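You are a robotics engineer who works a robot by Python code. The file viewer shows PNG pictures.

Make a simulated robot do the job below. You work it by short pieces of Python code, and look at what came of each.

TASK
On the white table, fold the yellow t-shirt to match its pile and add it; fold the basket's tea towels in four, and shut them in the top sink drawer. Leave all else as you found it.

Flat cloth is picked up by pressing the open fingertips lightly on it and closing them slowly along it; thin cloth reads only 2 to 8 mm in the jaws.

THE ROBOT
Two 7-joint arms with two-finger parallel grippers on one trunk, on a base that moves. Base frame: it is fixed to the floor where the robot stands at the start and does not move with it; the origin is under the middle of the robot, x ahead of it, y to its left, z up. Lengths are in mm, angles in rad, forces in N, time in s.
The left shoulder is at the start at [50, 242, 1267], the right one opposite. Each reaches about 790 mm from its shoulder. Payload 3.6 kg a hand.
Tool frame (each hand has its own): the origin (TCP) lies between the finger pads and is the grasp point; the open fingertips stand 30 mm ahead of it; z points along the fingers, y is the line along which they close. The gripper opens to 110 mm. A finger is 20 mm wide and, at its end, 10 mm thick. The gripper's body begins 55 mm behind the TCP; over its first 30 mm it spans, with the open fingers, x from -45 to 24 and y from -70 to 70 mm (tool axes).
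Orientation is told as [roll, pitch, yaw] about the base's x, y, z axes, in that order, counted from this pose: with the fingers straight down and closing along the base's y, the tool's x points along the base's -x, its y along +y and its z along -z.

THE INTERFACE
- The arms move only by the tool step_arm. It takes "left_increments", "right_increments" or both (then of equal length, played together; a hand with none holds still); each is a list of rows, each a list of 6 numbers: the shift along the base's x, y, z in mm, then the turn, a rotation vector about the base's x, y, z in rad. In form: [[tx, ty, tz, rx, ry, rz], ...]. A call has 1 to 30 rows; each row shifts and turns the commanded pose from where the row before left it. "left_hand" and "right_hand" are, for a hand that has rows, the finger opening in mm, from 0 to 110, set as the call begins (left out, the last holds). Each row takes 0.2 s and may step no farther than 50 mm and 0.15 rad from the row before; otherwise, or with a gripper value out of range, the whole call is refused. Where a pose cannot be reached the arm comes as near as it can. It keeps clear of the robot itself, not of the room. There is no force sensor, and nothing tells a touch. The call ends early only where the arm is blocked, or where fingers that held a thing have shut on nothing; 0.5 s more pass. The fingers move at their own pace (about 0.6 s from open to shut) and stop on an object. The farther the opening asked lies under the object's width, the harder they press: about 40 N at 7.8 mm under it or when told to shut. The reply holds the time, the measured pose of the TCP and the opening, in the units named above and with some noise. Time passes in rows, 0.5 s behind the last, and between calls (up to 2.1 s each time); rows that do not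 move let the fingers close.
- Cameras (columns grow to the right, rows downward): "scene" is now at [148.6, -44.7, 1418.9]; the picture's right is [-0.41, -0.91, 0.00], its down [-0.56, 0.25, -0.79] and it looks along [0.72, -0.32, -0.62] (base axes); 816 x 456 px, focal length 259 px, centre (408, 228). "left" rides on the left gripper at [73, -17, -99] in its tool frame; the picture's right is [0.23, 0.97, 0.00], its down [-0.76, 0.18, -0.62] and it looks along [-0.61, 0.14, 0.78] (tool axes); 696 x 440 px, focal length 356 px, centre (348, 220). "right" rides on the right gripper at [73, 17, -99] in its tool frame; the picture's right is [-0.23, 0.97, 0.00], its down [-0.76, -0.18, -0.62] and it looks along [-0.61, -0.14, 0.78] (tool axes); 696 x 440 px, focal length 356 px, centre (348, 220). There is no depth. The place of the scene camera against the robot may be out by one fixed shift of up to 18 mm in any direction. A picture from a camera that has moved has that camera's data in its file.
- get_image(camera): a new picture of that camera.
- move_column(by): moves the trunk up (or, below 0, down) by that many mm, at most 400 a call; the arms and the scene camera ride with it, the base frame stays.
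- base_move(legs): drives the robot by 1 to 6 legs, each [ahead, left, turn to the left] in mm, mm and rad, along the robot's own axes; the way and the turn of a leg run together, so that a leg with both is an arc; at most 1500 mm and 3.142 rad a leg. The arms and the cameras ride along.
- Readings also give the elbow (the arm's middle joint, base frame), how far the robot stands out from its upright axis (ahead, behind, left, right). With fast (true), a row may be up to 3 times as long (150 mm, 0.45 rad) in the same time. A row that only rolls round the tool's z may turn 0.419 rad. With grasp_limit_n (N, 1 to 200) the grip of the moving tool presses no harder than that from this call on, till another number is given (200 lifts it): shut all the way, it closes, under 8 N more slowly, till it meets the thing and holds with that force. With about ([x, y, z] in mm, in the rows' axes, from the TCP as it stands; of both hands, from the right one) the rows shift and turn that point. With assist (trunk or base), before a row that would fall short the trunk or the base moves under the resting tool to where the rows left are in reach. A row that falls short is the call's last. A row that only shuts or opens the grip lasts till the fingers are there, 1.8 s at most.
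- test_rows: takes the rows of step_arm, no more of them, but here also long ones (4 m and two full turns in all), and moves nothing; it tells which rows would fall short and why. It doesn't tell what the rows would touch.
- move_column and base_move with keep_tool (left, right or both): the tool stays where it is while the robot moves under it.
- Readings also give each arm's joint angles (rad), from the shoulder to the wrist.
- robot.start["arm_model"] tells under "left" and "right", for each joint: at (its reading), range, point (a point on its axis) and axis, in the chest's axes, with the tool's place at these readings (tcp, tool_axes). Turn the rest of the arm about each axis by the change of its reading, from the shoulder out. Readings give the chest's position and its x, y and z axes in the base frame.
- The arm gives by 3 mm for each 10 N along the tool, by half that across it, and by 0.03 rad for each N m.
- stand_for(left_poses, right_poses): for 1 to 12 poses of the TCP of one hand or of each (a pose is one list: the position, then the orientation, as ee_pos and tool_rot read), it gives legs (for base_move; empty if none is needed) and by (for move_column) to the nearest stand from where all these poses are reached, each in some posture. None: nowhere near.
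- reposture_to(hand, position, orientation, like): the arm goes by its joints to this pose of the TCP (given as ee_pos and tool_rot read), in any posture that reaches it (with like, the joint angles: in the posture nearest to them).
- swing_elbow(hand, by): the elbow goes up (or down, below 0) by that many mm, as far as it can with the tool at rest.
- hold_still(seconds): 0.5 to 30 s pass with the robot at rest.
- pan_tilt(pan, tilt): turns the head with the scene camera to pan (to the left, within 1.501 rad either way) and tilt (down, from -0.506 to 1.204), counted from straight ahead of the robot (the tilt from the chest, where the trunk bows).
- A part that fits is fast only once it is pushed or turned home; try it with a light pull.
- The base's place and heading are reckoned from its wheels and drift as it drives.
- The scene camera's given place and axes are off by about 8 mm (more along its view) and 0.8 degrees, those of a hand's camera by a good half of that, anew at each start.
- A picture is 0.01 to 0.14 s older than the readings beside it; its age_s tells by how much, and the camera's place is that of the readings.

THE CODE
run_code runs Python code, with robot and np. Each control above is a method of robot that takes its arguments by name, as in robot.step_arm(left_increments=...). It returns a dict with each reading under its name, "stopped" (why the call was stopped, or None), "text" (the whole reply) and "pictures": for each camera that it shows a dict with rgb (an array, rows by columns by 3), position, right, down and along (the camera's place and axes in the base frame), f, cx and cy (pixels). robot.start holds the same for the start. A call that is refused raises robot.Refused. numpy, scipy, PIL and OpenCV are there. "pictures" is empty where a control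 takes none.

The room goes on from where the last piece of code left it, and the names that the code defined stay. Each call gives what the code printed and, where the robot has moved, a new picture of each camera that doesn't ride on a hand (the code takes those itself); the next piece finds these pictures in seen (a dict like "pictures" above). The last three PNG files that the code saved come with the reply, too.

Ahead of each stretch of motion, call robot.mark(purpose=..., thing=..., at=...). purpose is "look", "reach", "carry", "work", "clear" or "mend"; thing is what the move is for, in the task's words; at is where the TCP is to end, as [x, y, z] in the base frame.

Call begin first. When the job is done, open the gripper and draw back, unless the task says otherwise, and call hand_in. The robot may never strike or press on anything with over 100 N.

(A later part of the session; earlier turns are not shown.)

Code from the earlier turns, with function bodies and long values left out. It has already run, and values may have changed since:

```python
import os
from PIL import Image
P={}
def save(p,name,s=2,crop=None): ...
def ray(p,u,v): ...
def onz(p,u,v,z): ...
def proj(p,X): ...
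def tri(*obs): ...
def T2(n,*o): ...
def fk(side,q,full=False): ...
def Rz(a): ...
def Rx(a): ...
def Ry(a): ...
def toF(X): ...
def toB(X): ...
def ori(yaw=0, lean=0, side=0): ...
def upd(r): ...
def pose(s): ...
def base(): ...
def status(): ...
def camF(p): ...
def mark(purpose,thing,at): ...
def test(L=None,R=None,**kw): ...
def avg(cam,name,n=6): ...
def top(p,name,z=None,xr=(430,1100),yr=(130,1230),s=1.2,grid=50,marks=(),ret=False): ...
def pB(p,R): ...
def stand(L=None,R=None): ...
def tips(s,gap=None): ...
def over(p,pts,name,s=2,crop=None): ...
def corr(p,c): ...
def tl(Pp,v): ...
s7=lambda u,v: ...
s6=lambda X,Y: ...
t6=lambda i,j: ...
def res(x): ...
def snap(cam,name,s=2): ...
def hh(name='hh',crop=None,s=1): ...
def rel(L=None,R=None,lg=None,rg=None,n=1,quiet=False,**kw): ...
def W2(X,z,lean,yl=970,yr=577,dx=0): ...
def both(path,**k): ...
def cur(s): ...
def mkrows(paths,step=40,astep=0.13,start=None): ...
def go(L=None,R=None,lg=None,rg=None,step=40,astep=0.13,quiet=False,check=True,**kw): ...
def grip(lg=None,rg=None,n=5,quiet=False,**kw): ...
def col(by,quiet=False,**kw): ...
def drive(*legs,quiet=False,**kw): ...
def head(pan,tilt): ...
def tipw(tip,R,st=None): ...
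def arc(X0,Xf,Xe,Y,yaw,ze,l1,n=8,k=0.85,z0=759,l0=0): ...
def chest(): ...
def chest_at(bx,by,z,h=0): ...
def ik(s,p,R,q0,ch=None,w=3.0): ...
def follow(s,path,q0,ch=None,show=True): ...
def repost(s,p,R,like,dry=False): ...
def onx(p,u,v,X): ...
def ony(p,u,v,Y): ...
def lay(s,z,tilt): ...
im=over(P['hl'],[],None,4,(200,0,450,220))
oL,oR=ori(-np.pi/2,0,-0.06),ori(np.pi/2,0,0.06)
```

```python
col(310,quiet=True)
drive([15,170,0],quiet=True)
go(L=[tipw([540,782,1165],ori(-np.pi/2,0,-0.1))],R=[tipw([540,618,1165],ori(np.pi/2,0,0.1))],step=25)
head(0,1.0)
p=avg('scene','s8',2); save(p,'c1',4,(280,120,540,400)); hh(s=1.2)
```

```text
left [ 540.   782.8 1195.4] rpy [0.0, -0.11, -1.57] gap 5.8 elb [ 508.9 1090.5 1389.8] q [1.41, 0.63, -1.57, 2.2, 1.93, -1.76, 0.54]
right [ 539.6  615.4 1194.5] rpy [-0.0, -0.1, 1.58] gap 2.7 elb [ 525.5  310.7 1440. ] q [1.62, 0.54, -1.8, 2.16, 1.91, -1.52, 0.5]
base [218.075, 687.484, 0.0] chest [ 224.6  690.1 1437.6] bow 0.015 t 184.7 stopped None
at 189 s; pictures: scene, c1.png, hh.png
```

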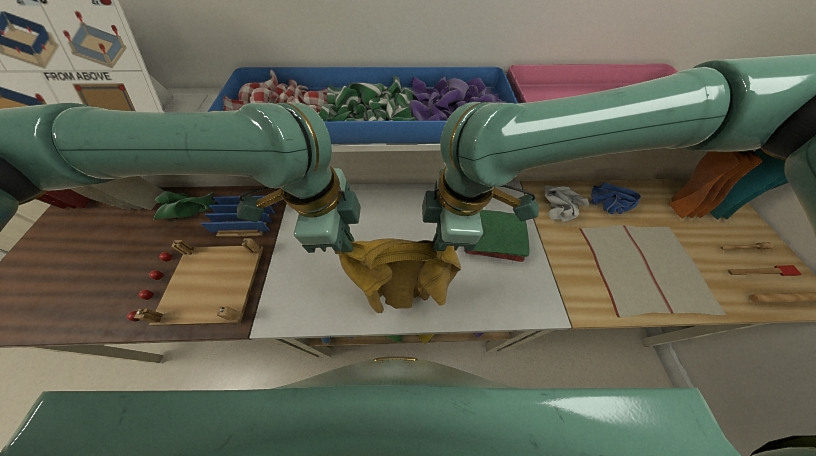

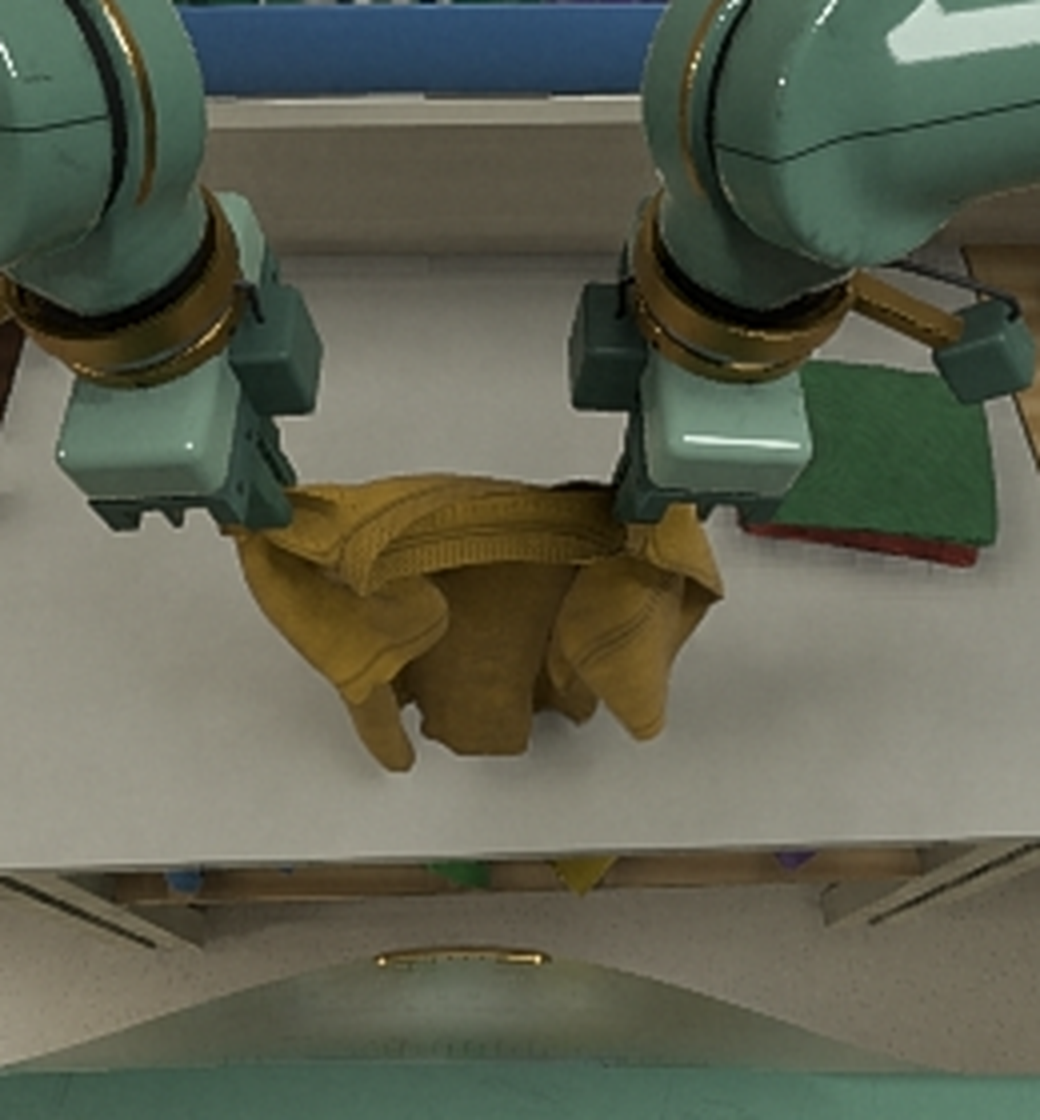

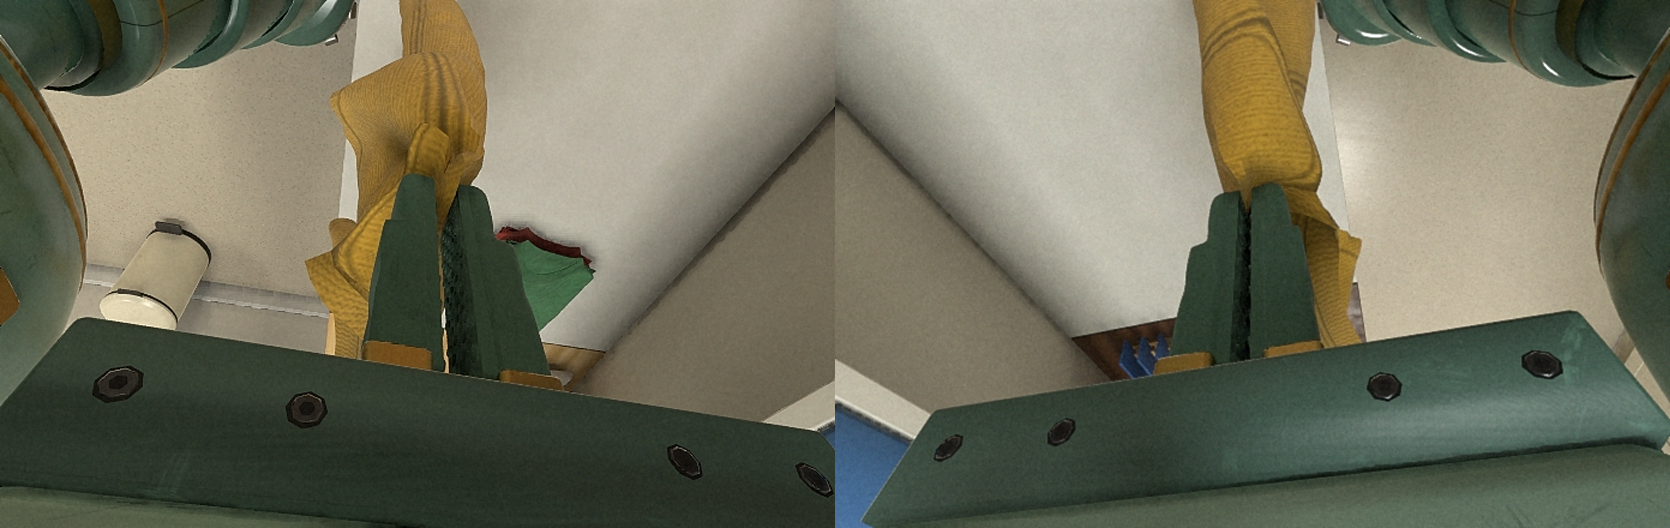

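```python
def pair(X,z,lean=0,yl=782,yr=618,t=0.1): return tipw([X,yl,z],ori(-np.pi/2,lean,-t)),tipw([X,yr,z],ori(np.pi/2,lean,t))
def both2(path,**k):
    w=[pair(*p,**k) for p in path]; return dict(L=[a for a,b in w],R=[b for a,b in w])
go(**both2([(492,1162,-0.03),(520,1128,0),(580,1075,0.05),(735,925,0.3)]),step=22,quiet=True)
col(-320,keep_tool='both',quiet=True); head(0,0.75)
go(**both2([(830,835,0.4),(885,785,0.35),(897,774,0.3)]),step=18)
p=avg('scene','s8',3); top(p,'t1',z=768,xr=(450,960),yr=(480,920),s=2.2)
```

```text
left [888.2 783.9 802.5] rpy [0.3, -0.1, -1.6] gap 5.6 elb [ 605.1  981.5 1009.9] q [1.41, 0.25, -1.32, 1.05, 1.47, -1.46, -0.38]
right [886.9 615.3 802.1] rpy [-0.3, -0.1, 1.6] gap 2.7 elb [ 616.2  409.2 1039.1] q [1.53, 0.22, -1.57, 1.02, 1.59, -1.32, -0.35]
base [217.976, 687.474, 0.0] chest [ 296.2  689.4 1120.6] bow 0.216 t 203.5 stopped None
at 204 s; pictures: scene, t1.png
```

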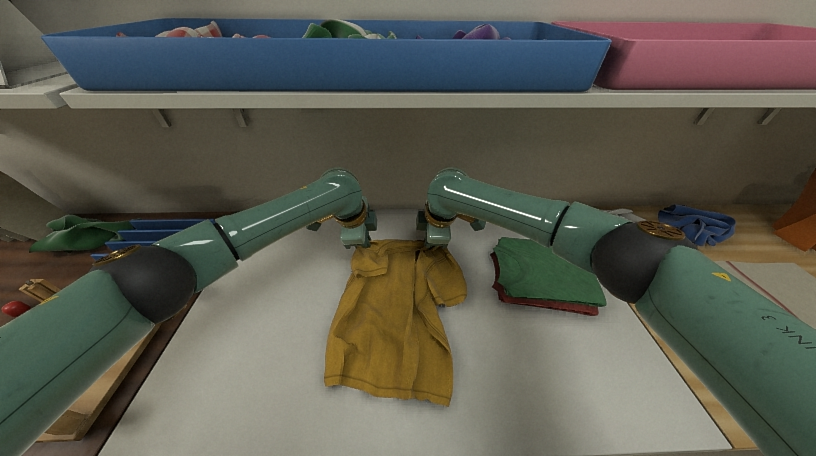

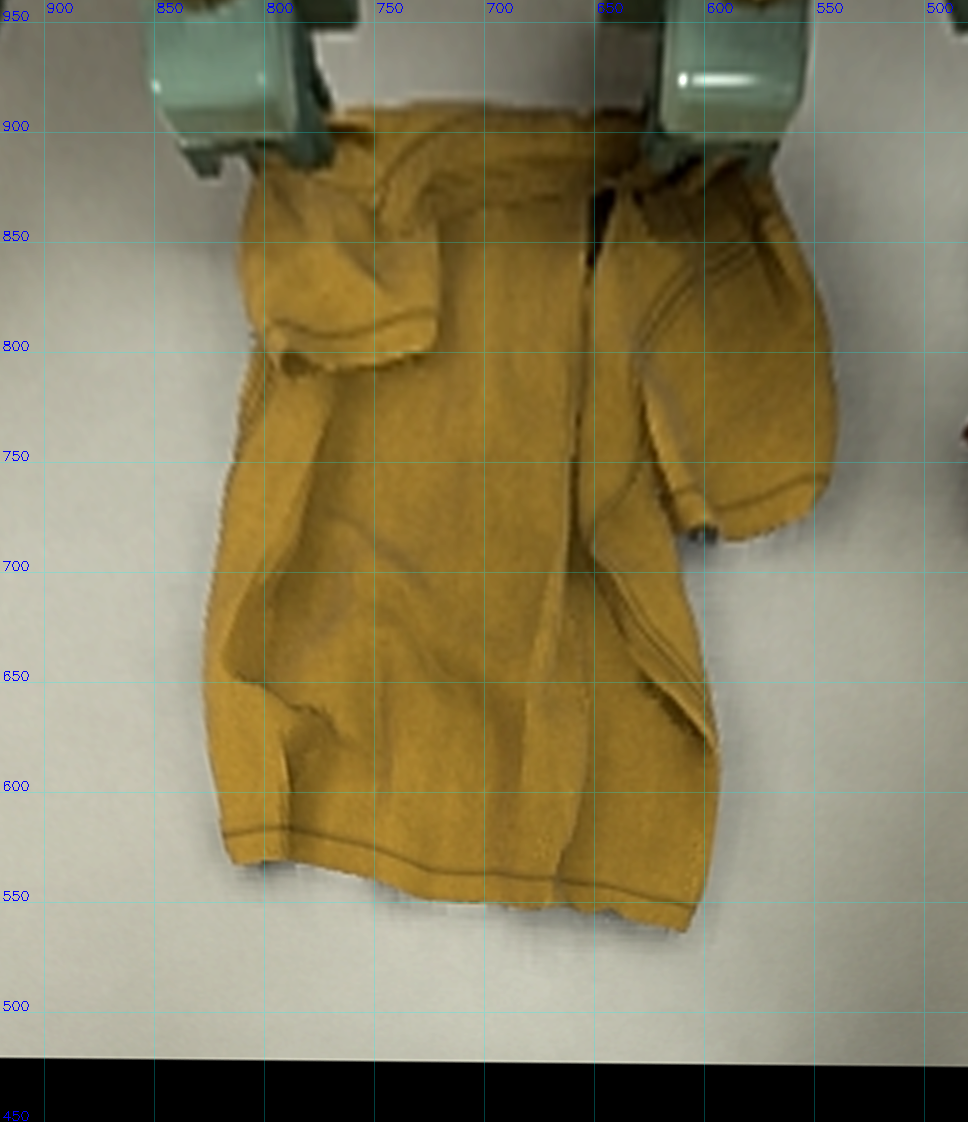

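```python
pl,Rl=cur('left'); pr,Rr=cur('right')
go(L=[(pl+[0,0,2],Rl),(pl+[0,0,5],Rl),(pl+[5,0,12],Rl),(pl+[0,0,55],Rl),([825,840,875],ori(-np.pi/2,0.1,-0.15))],R=[(pr+[0,0,2],Rr),(pr+[0,0,5],Rr),(pr+[5,0,12],Rr),(pr+[0,0,55],Rr),([810,520,875],ori(np.pi/2,0.1,0.15))],lg=60,rg=60)
p=avg('scene','s8',3); top(p,'t1',z=772,xr=(500,960),yr=(480,920),s=2.2); hh(s=1.3)
```

```text
left [825.2 842.4 874.9] rpy [0.1, -0.14, -1.59] gap 60.2 elb [ 591.3 1062.4 1040.8] q [1.5, 0.52, -1.27, 1.4, 1.89, -1.81, -0.18]
right [809.3 520.1 875.9] rpy [-0.11, -0.14, 1.58] gap 59.7 elb [ 584.2  289.  1082.1] q [1.67, 0.62, -1.55, 1.51, 1.96, -1.6, -0.22]
base [218.075, 687.484, 0.0] chest [ 297.3  689.  1117.5] bow 0.219 t 206.5 stopped None
at 207 s; pictures: scene, t1.png, hh.png
```

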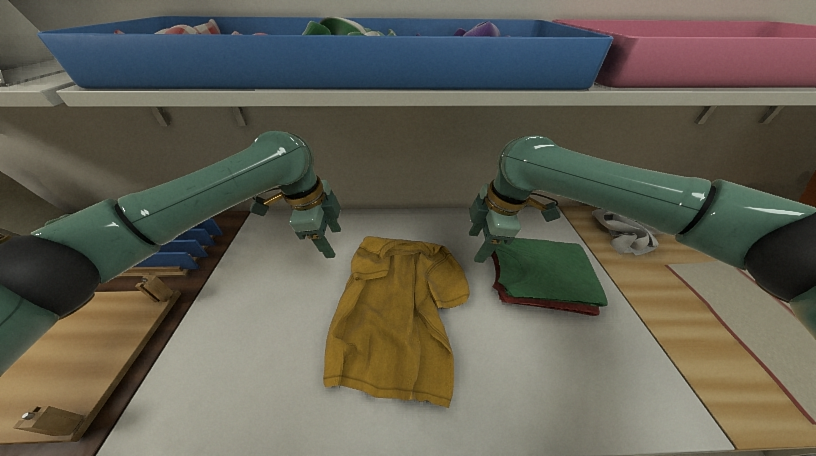

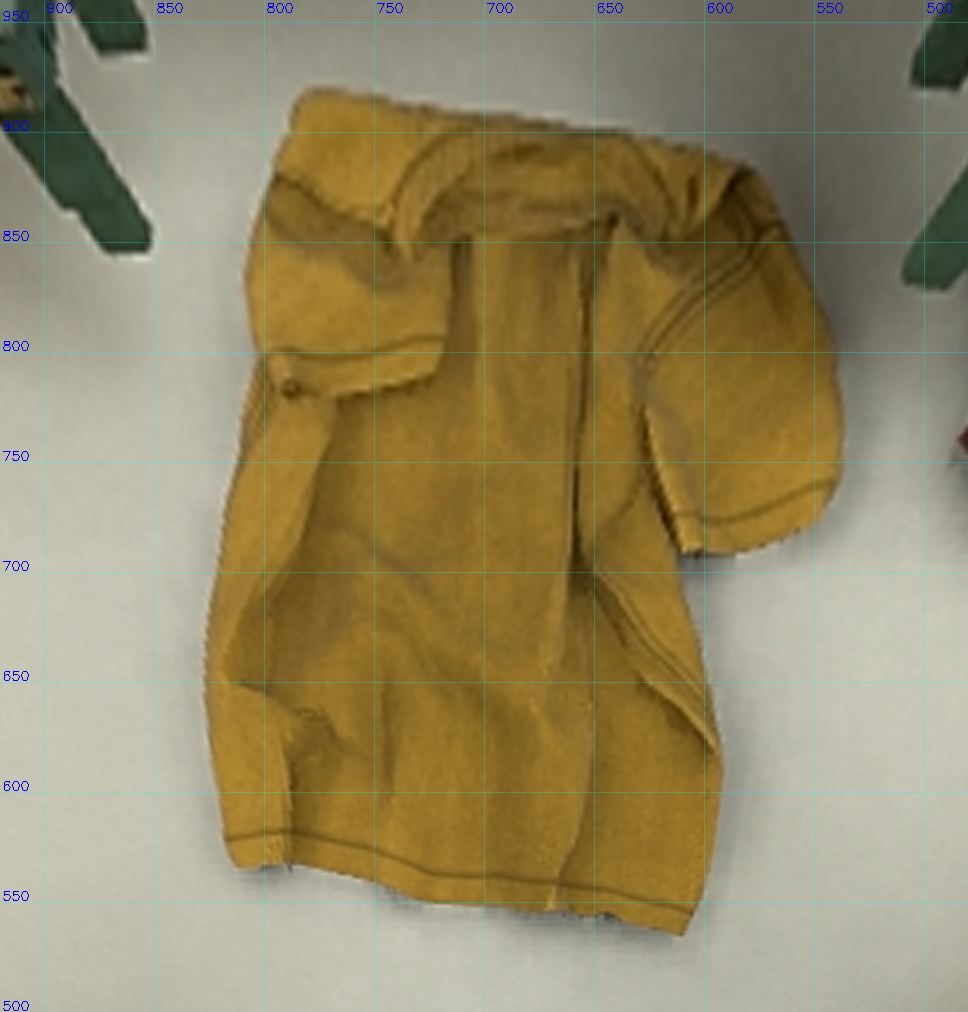

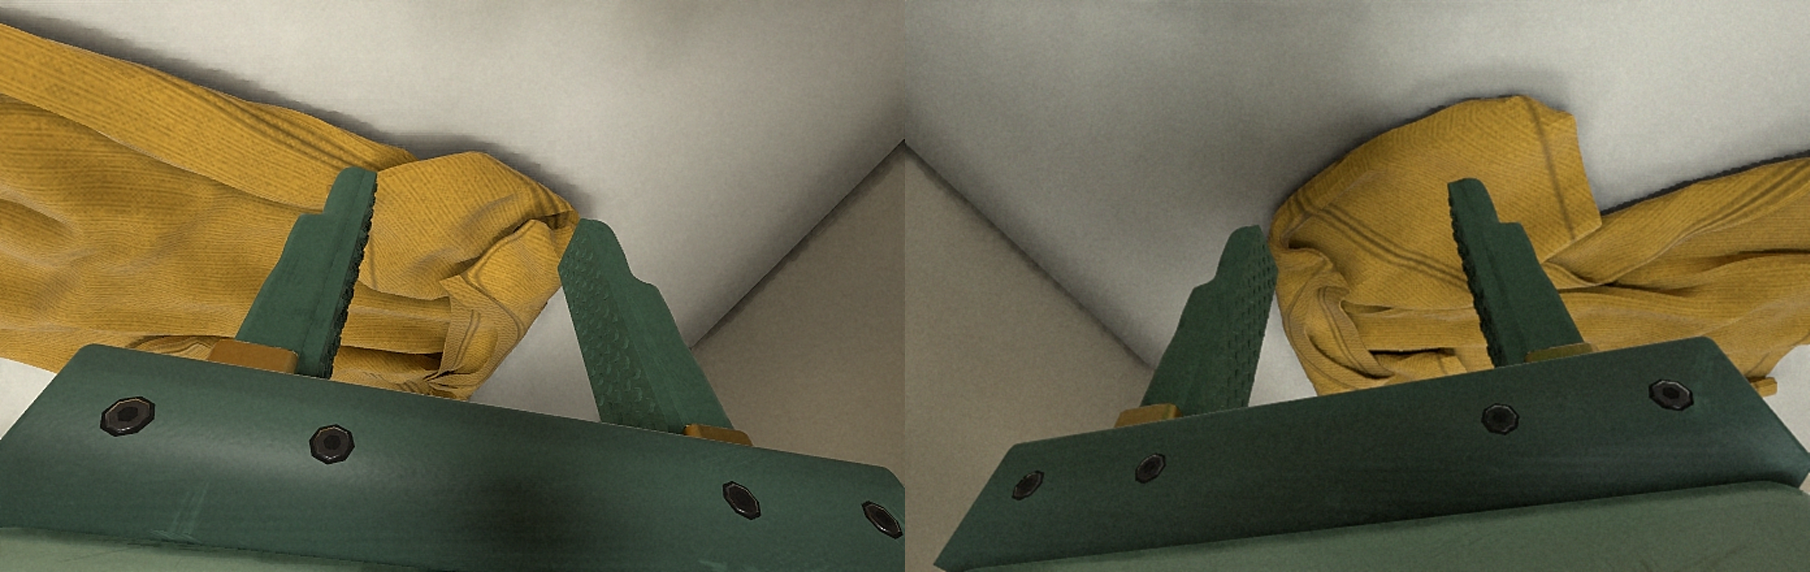

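```python
S=P['s8']
def sp(X,Y,z=772): return (S,*proj(S,[X,Y,z]))
print('L cuff inner',tri((P['hl'],381/1.3,291/1.3),sp(791,719)))
print('R cuff under',tri((P['hr'],(1601-905)/1.3,229/1.3),sp(710,609)))
print('R cuff top',tri((P['hr'],(1530-905)/1.3,98/1.3),sp(742,541)))
print('R armhole top',tri((P['hr'],(1290-905)/1.3,197/1.3),sp(857,563)))
a=over(P['hl'],[],None,4,(240,90,470,300)); Image.fromarray(a).save('c1.png')
p=avg('scene','s8',8); save(p,'c2',12,(340,225,410,295))
```

```text
L cuff inner (array([805.8, 717.3, 762.5]), [array([-6.1, -6.5]), array([ 1.2, -2.7])])
R cuff under (array([710.1, 608.5, 770.9]), [array([-0.7,  0.7]), array([0.2, 0.2])])
R cuff top (array([746.4, 536.7, 761.9]), [array([-3. ,  3.8]), array([0.8, 0.8])])
R armhole top (array([863. , 561.8, 766.3]), [array([ 0.8, -0.9]), array([-0.1, -0.3])])
at 207 s; pictures: c1.png, c2.png
```

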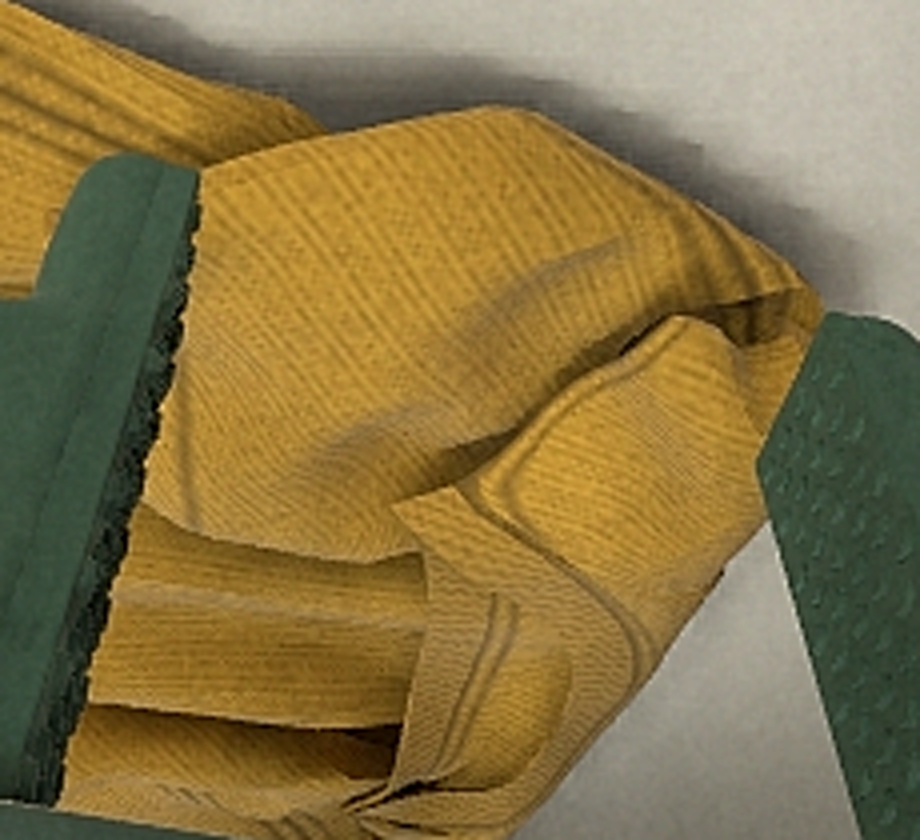

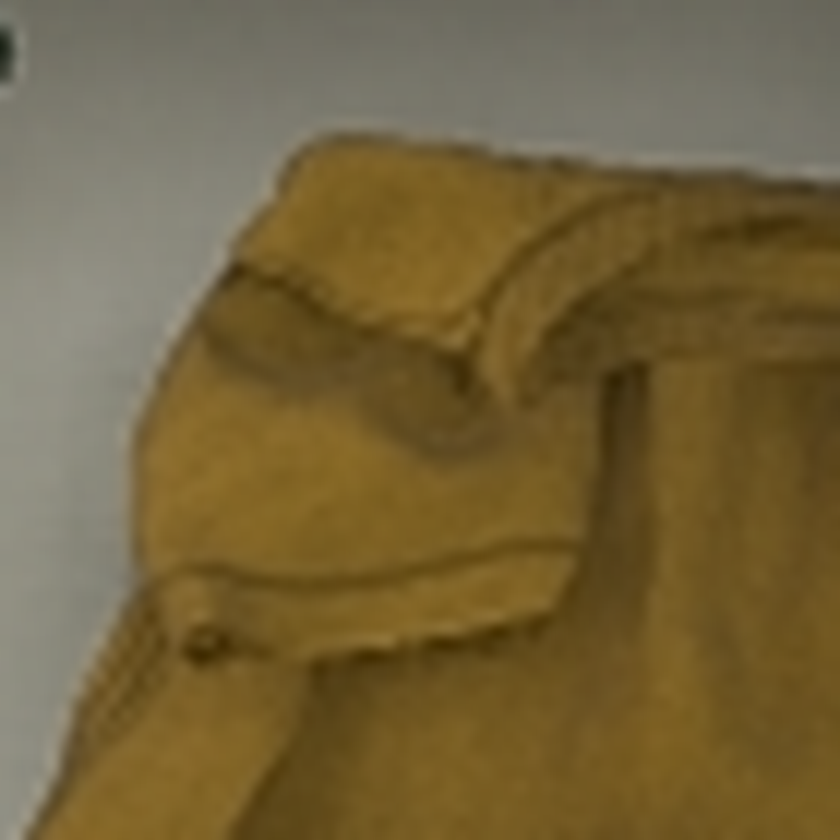

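```python
print(tri((P['hl'],240+197/4,90+533/4),(P['s8'],340+578/12,225+548/12)))
oL,oR=ori(0,0.1),ori(0.1,0.05)
go(L=[([815,760,850],ori(-0.5,0.1)),tipw([814,727,800],oL)],R=[([785,540,850],ori(0.6,0.05)),tipw([772,552,800],oR)],lg=46,rg=44)
hh(s=1.3)
```

```text
(array([807.7, 718.6, 769.5]), [array([-0., -0.]), array([-0., -0.])])
left [809.9 729.1 829.2] rpy [0.0, -0.09, 0.0] gap 45.7 elb [ 621.8  960.1 1050. ] q [1.58, 0.19, -1.55, 1.22, 1.83, -1.73, 1.58]
right [769.9 552.  830.1] rpy [-0.01, -0.05, 0.1] gap 43.7 elb [ 603.6  324.5 1104. ] q [1.78, 0.49, -1.86, 1.57, 1.96, -1.5, 1.43]
base [218.075, 687.484, 0.0] chest [ 297.3  689.2 1117.6] bow 0.219 t 209.6 stopped None
at 210 s; pictures: scene, hh.png
```

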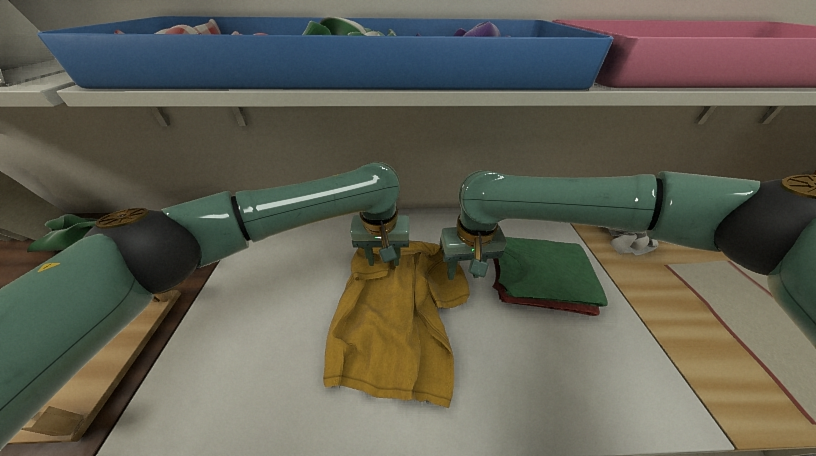

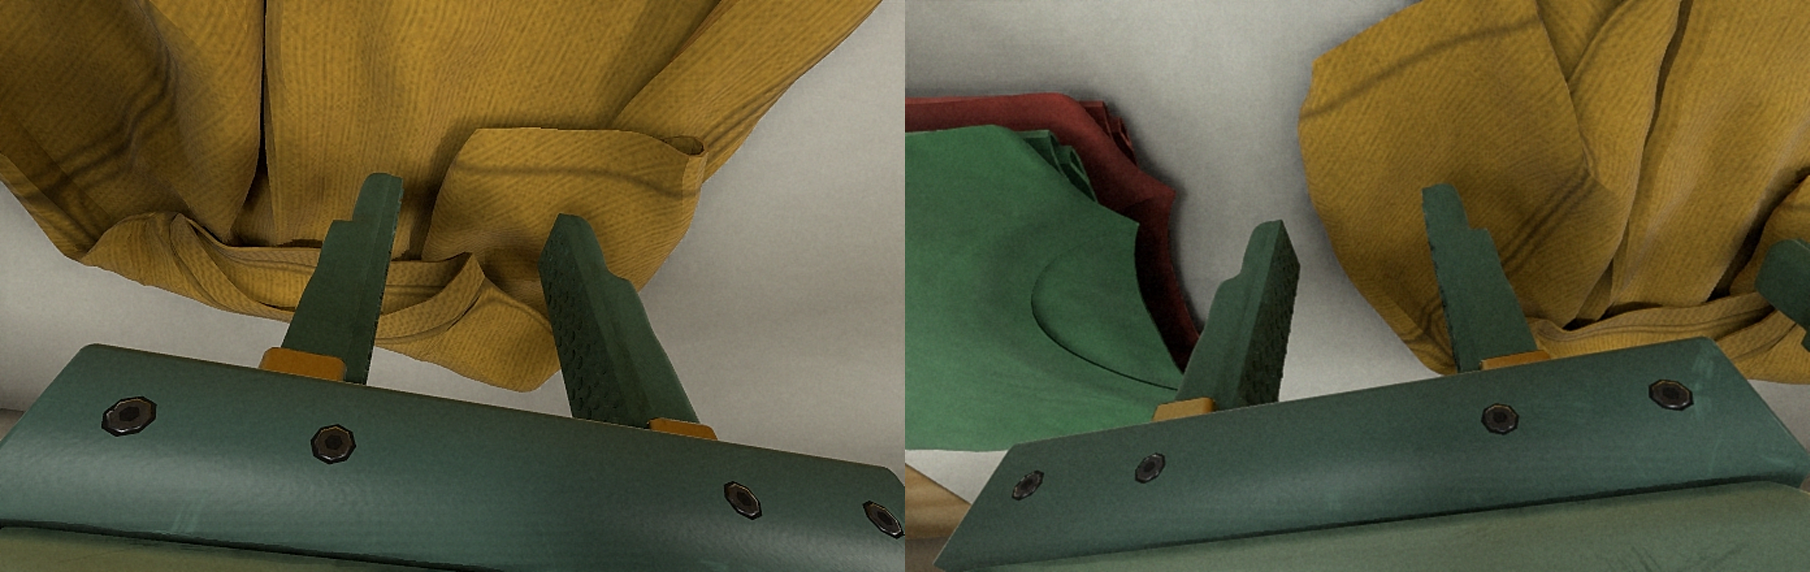

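```python
go(L=[tipw([814,732,776],oL),tipw([814,732,764.5],oL,6)],R=[tipw([772,552,770],oR),tipw([772,552,755],oR,7)],quiet=True)
grip(0,0,n=4,grasp_limit_n=35)
go(L=[tipw([808,738,790],oL),tipw([790,770,830],ori(-0.3,0.15))],R=[tipw([772,552,780],oR),tipw([765,550,820],ori(0.4,0.15))],step=20)
hh(s=1.2)
```

```text
left [810.5 734.3 794.4] rpy [0.01, -0.09, 0.0] gap 4.1 elb [ 616.6  958.6 1030. ] q [1.52, 0.18, -1.56, 1.17, 1.76, -1.66, 1.52]
right [770.1 552.9 788.2] rpy [0.0, -0.05, 0.1] gap 3.6 elb [ 603.9  329.4 1076. ] q [1.69, 0.48, -1.86, 1.51, 1.86, -1.42, 1.39]
base [218.075, 687.484, 0.0] chest [ 296.6  689.2 1117.8] bow 0.218 t 213.3 stopped None
left [785.8 771.8 858.5] rpy [0.04, -0.14, -0.3] gap 4.1 elb [ 611.9 1021.3 1062. ] q [1.61, 0.39, -1.53, 1.52, 1.83, -1.78, 1.41]
right [760.2 549.6 849.5] rpy [-0.06, -0.13, 0.4] gap 3.6 elb [ 595.3  306.3 1109.9] q [1.8, 0.56, -1.83, 1.72, 1.84, -1.51, 1.25]
base [218.075, 687.484, 0.0] chest [ 297.4  689.2 1117.7] bow 0.219 t 214.8 stopped None
at 215 s; pictures: scene, hh.png
```

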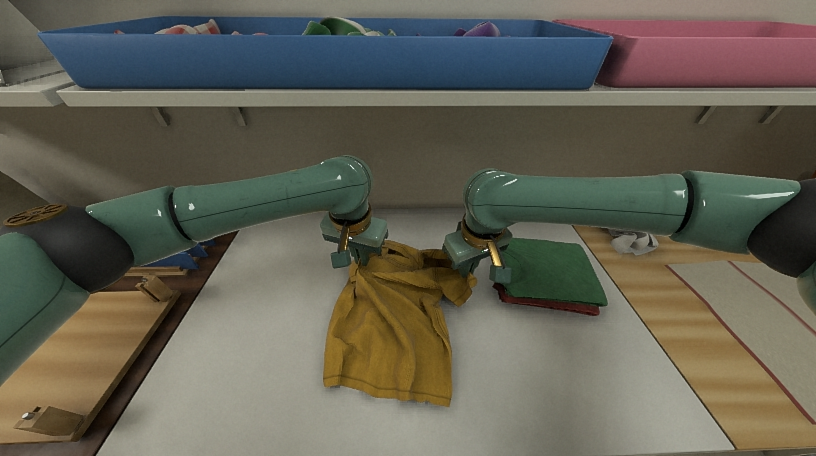

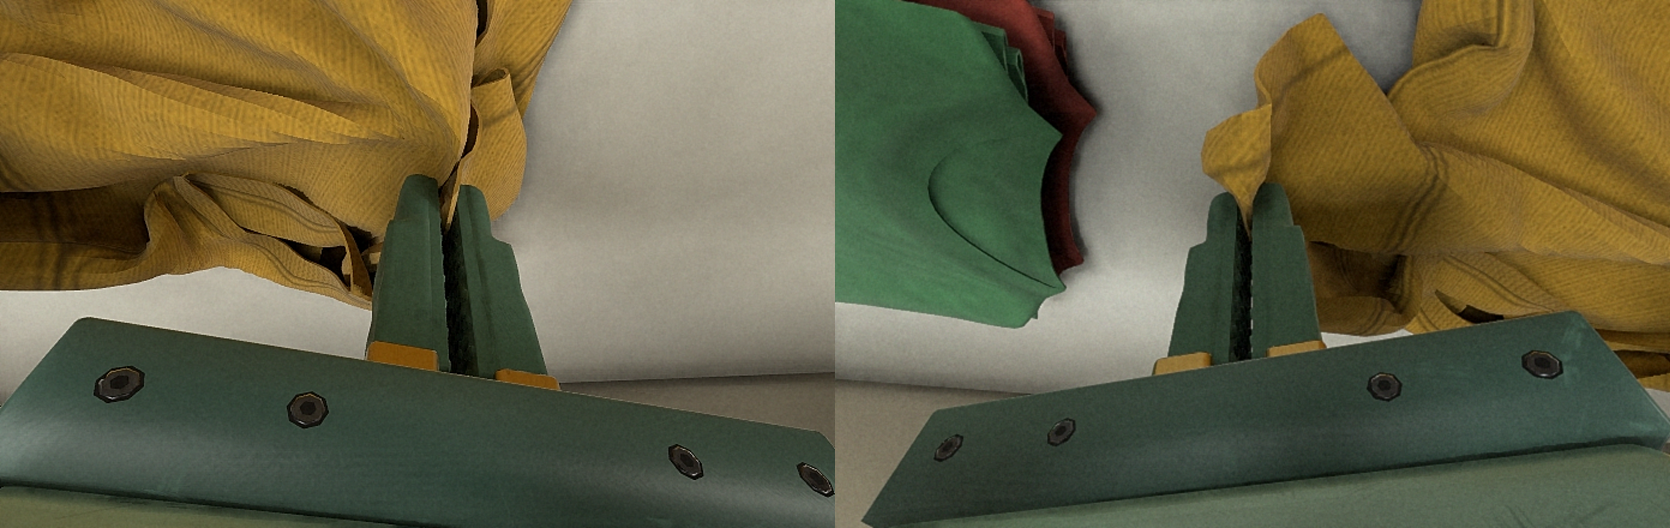

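```python
go(L=[tipw([700,850,900],ori(-0.3,0.15))],R=[tipw([700,580,900],ori(0.4,0.15))],step=25,quiet=True)
try:
    go(L=[tipw([700,930,900],ori(-0.3,0.15))],step=12,grasp_limit_n=3)
except RuntimeError as e: print(e)
hh(s=1.2)
```

```text
left [695.1 932.3 928.9] rpy [0.05, -0.13, -0.3] gap 4.8 elb [ 511.6 1175.3 1112. ] q [1.77, 0.99, -1.54, 2.09, 2.03, -1.86, 1.39]
right [695.3 579.1 929.1] rpy [-0.06, -0.13, 0.4] gap 3.6 elb [ 589.4  305.6 1169. ] q [2.01, 0.56, -1.82, 1.99, 2.03, -1.62, 1.52]
base [218.075, 687.484, 0.0] chest [ 297.1  689.3 1118. ] bow 0.219 t 219.3 stopped None
at 220 s; pictures: scene, hh.png
```

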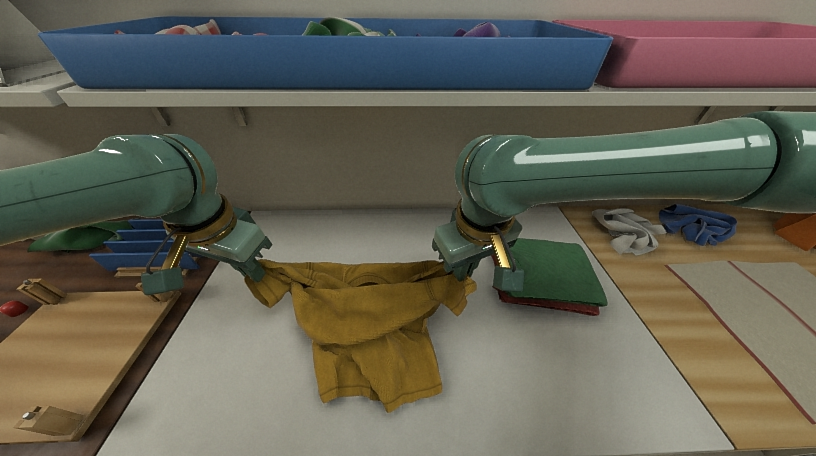

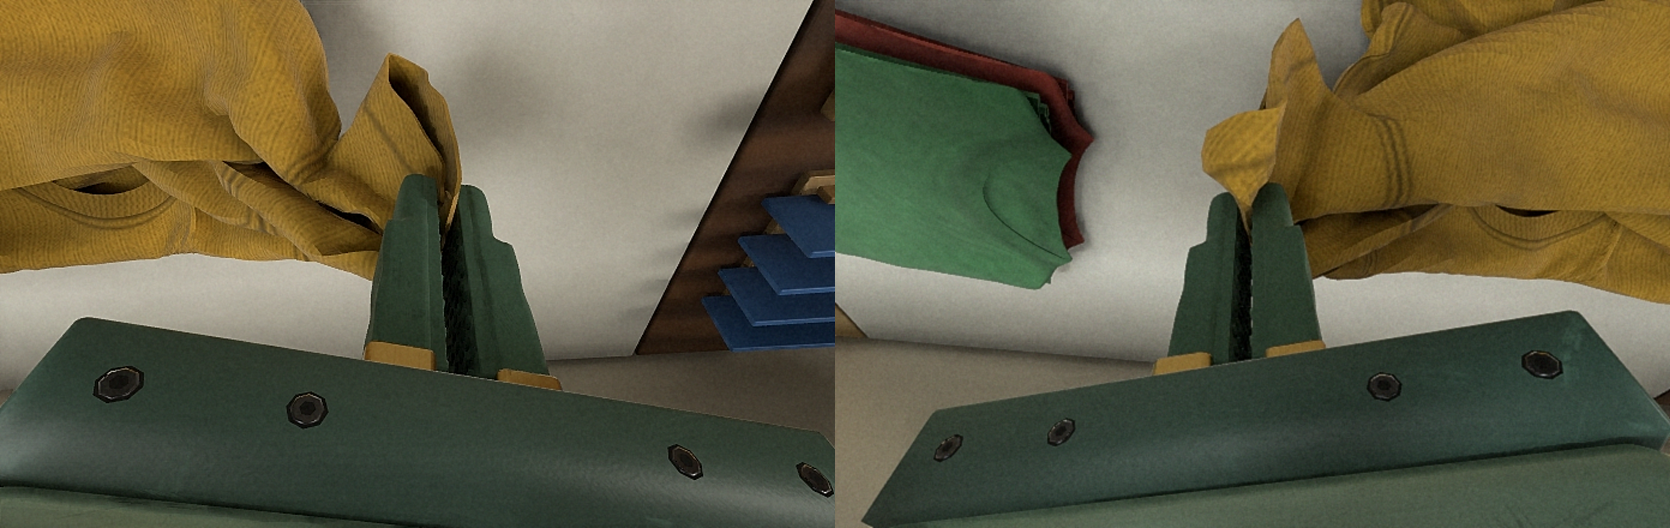

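```python
go(L=[tipw([600,965,905],ori(-np.pi/2,0,-0.25))],R=[tipw([600,535,905],ori(np.pi/2,0,0.25))],step=25,grasp_limit_n=35,quiet=True)
col(260); head(0,0.95)
p=avg('scene','s8',2); save(p,'c1',3,(130,120,600,420)); hh(s=1.2)
```

```text
left [ 600.2  975.1 1192.7] rpy [0.01, -0.24, -1.57] gap 3.6 elb [ 383.8 1211.7 1339. ] q [1.24, 1.2, -1.14, 2.06, 2.24, -1.85, -0.15]
right [ 599.8  527.3 1193. ] rpy [-0.01, -0.25, 1.57] gap 3.4 elb [ 467.6  222.9 1369.2] q [1.56, 0.89, -1.52, 2.1, 2.13, -1.64, 0.12]
base [218.075, 687.484, 0.0] chest [ 230.3  689.2 1377.6] bow 0.031 t 226.1 stopped None
[-491.0, 272.0]
at 228 s; pictures: scene, c1.png, hh.png
```

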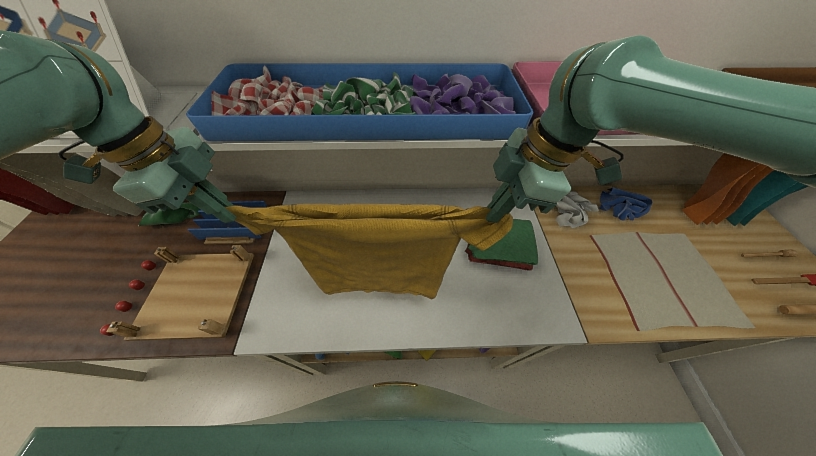

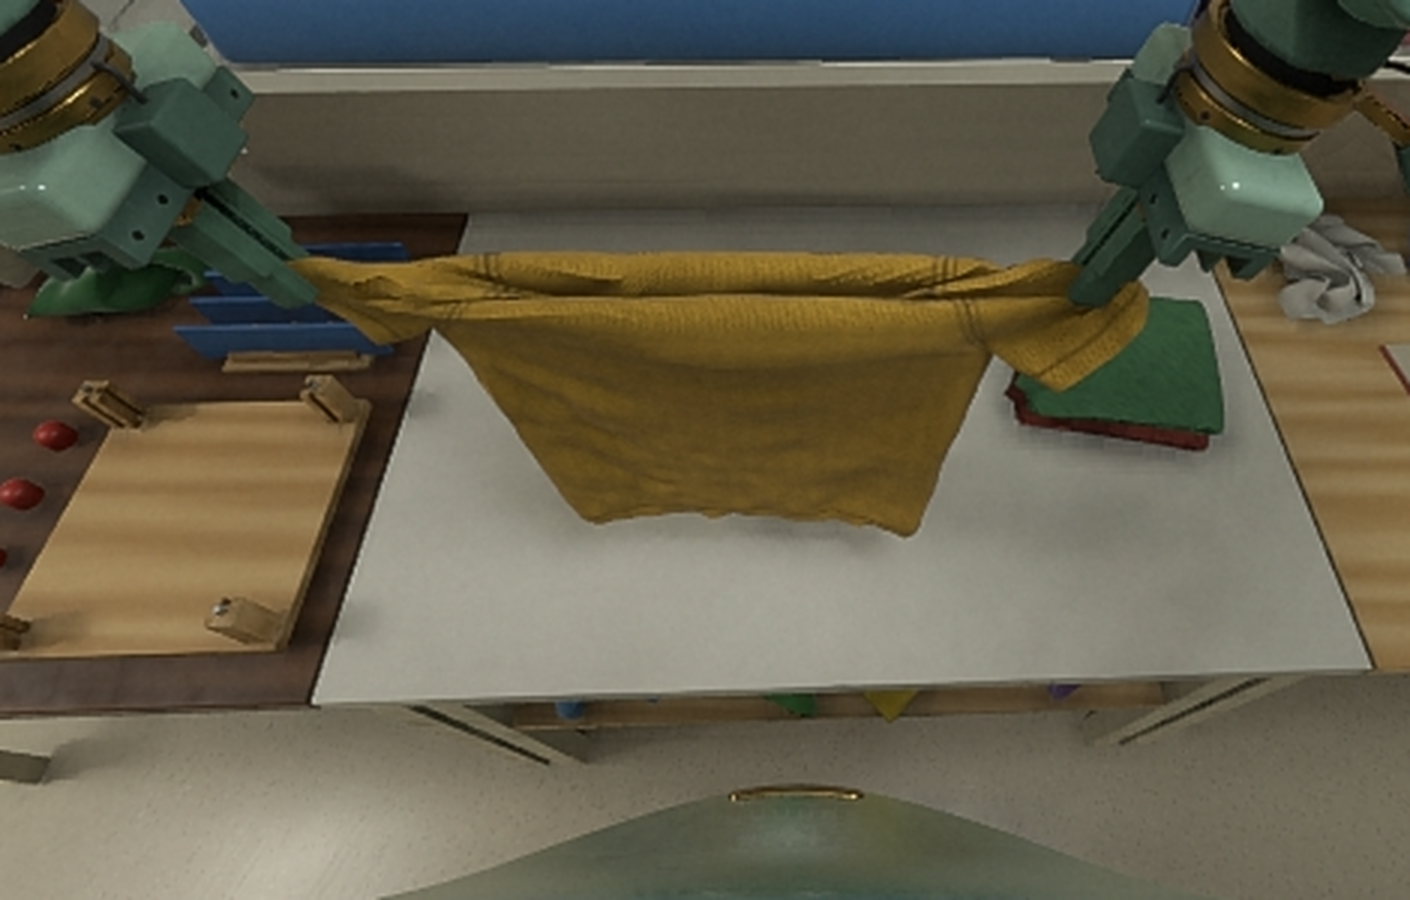

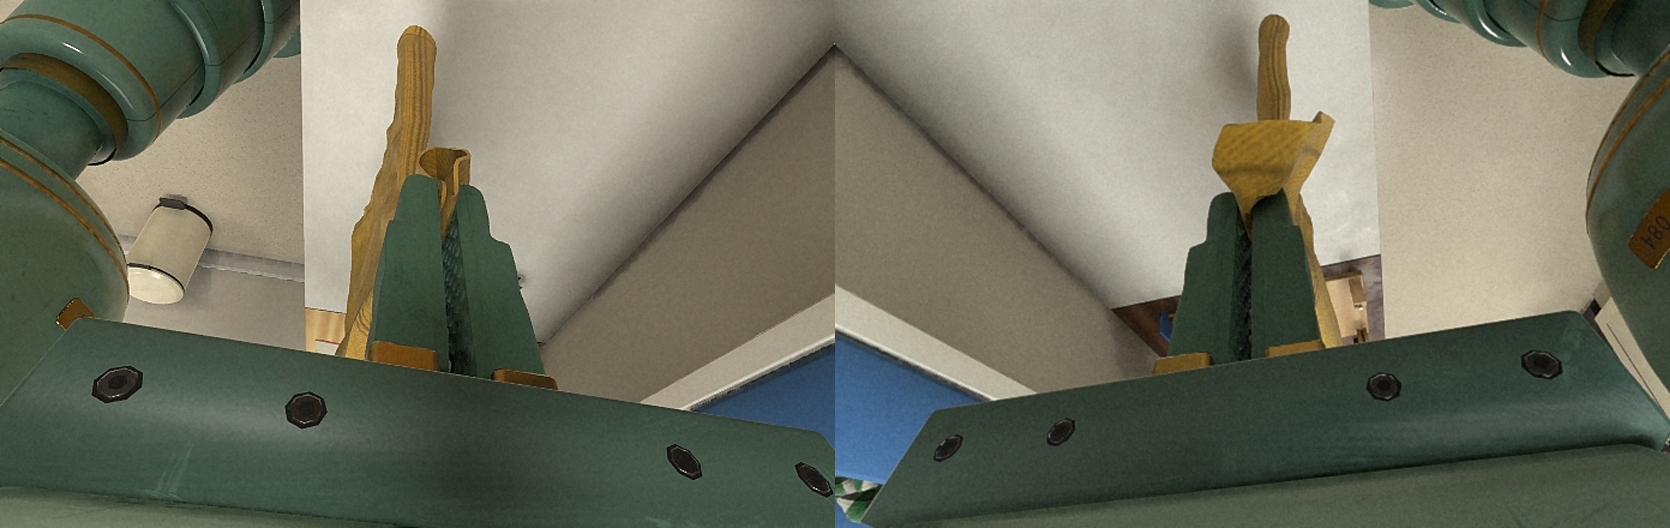

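```python
p=P['s8']; print(onx(p,130+595/3,120+523/3,600),onx(p,130+910/3,120+537/3,600))
k=dict(yl=975,yr=550,t=0.25)
go(**both2([(520,1125,0),(560,1085,0),(700,950,0.15)],**k),step=25,quiet=True)
col(-255,keep_tool='both',quiet=True); head(0,0.75)
go(**both2([(790,860,0.2),(860,790,0.15),(866,778,0.1)],yl=990,yr=565,t=0.2),step=25)
p=avg('scene','s8',3); top(p,'t1',z=764,xr=(450,960),yr=(480,1080),s=1.8)
```

```text
[600.  892.7 810. ] [600.  596.4 769. ]
left [862.7 996.6 807.6] rpy [0.11, -0.2, -1.6] gap 3.6 elb [ 560.4 1091.1 1011.9] q [1.31, 0.62, -1.06, 1.0, 1.8, -1.67, -0.8]
right [862.5 558.6 807.1] rpy [-0.11, -0.2, 1.6] gap 3.4 elb [ 602.   364.5 1029.9] q [1.46, 0.36, -1.4, 1.04, 1.82, -1.5, -0.5]
base [217.976, 687.474, 0.0] chest [ 294.6  689.3 1124.5] bow 0.211 t 240.5 stopped None
at 241 s; pictures: scene, t1.png
```

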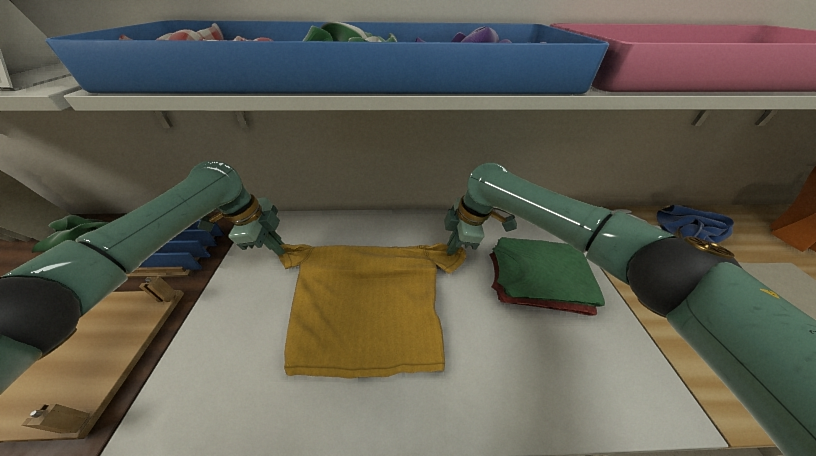

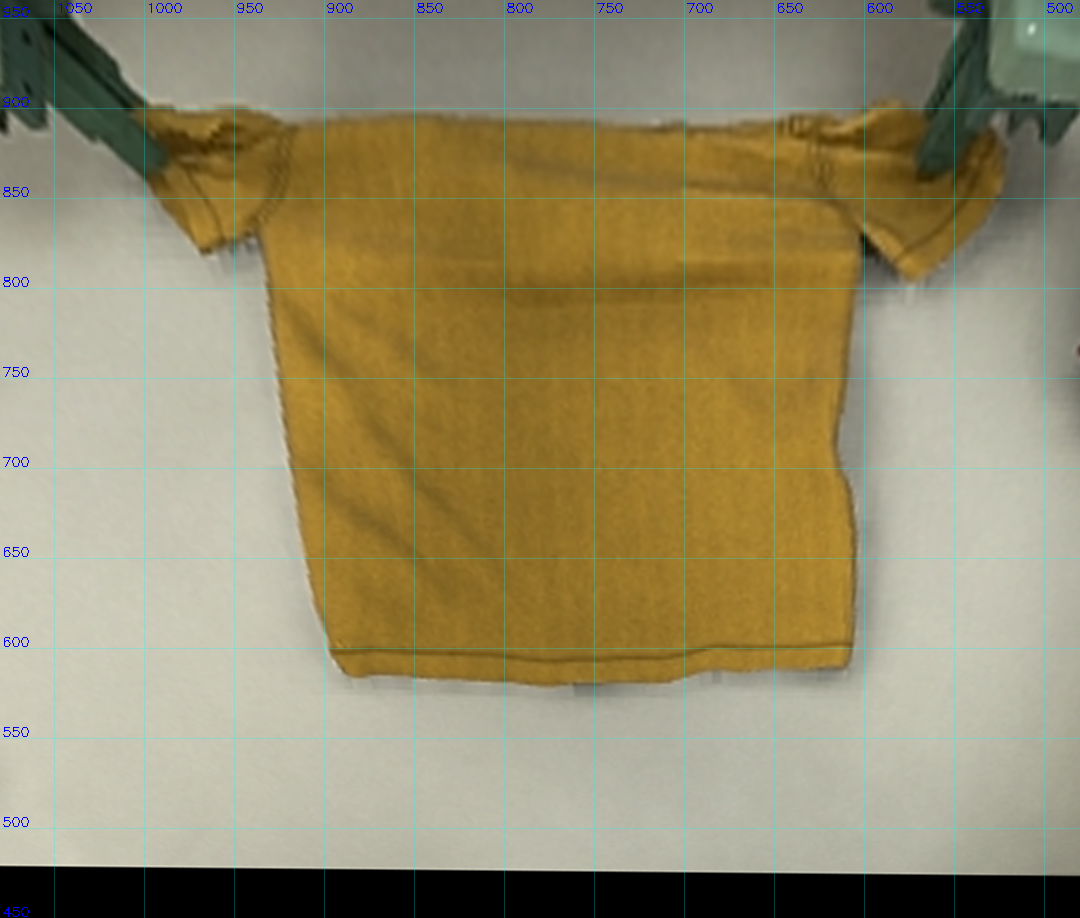

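```python
pl,Rl=cur('left'); pr,Rr=cur('right')
oL,oR=ori(-np.pi/2,0,-0.05),ori(np.pi/2,0,0.05)
go(L=[(pl+[0,0,2],Rl),(pl+[0,0,5],Rl),(pl+[0,5,15],Rl),(pl+[-10,0,50],Rl),tipw([620,885,805],oL)],R=[(pr+[0,0,2],Rr),(pr+[0,0,5],Rr),(pr+[0,-5,15],Rr),(pr+[-10,0,50],Rr),tipw([620,618,805],oR)],lg=42,rg=42)
hh(s=1.3); top(P['hl'],'t1',z=764,xr=(550,700),yr=(810,930),s=4,grid=20,marks=tips('left')); top(P['hr'],'t2',z=764,xr=(550,700),yr=(580,700),s=4,grid=20,marks=tips('right'))
Image.fromarray(np.hstack([np.array(Image.open('t1.png')),np.array(Image.open('t2.png'))])).save('t2.png'); os.remove('t1.png')
```

```text
left [619.9 887.2 834.9] rpy [0.01, -0.05, -1.57] gap 41.7 elb [ 501.9 1162.4 1023.1] q [1.28, 0.92, -1.33, 2.22, 1.85, -1.9, 0.3]
right [620.2 616.2 835.1] rpy [-0.01, -0.06, 1.57] gap 42.3 elb [ 592.9  319.1 1060. ] q [1.59, 0.52, -1.68, 2.08, 1.83, -1.7, 0.52]
base [218.075, 687.484, 0.0] chest [ 295.   689.2 1123.3] bow 0.213 t 243.3 stopped None
at 243 s; pictures: scene, hh.png, t2.png
```

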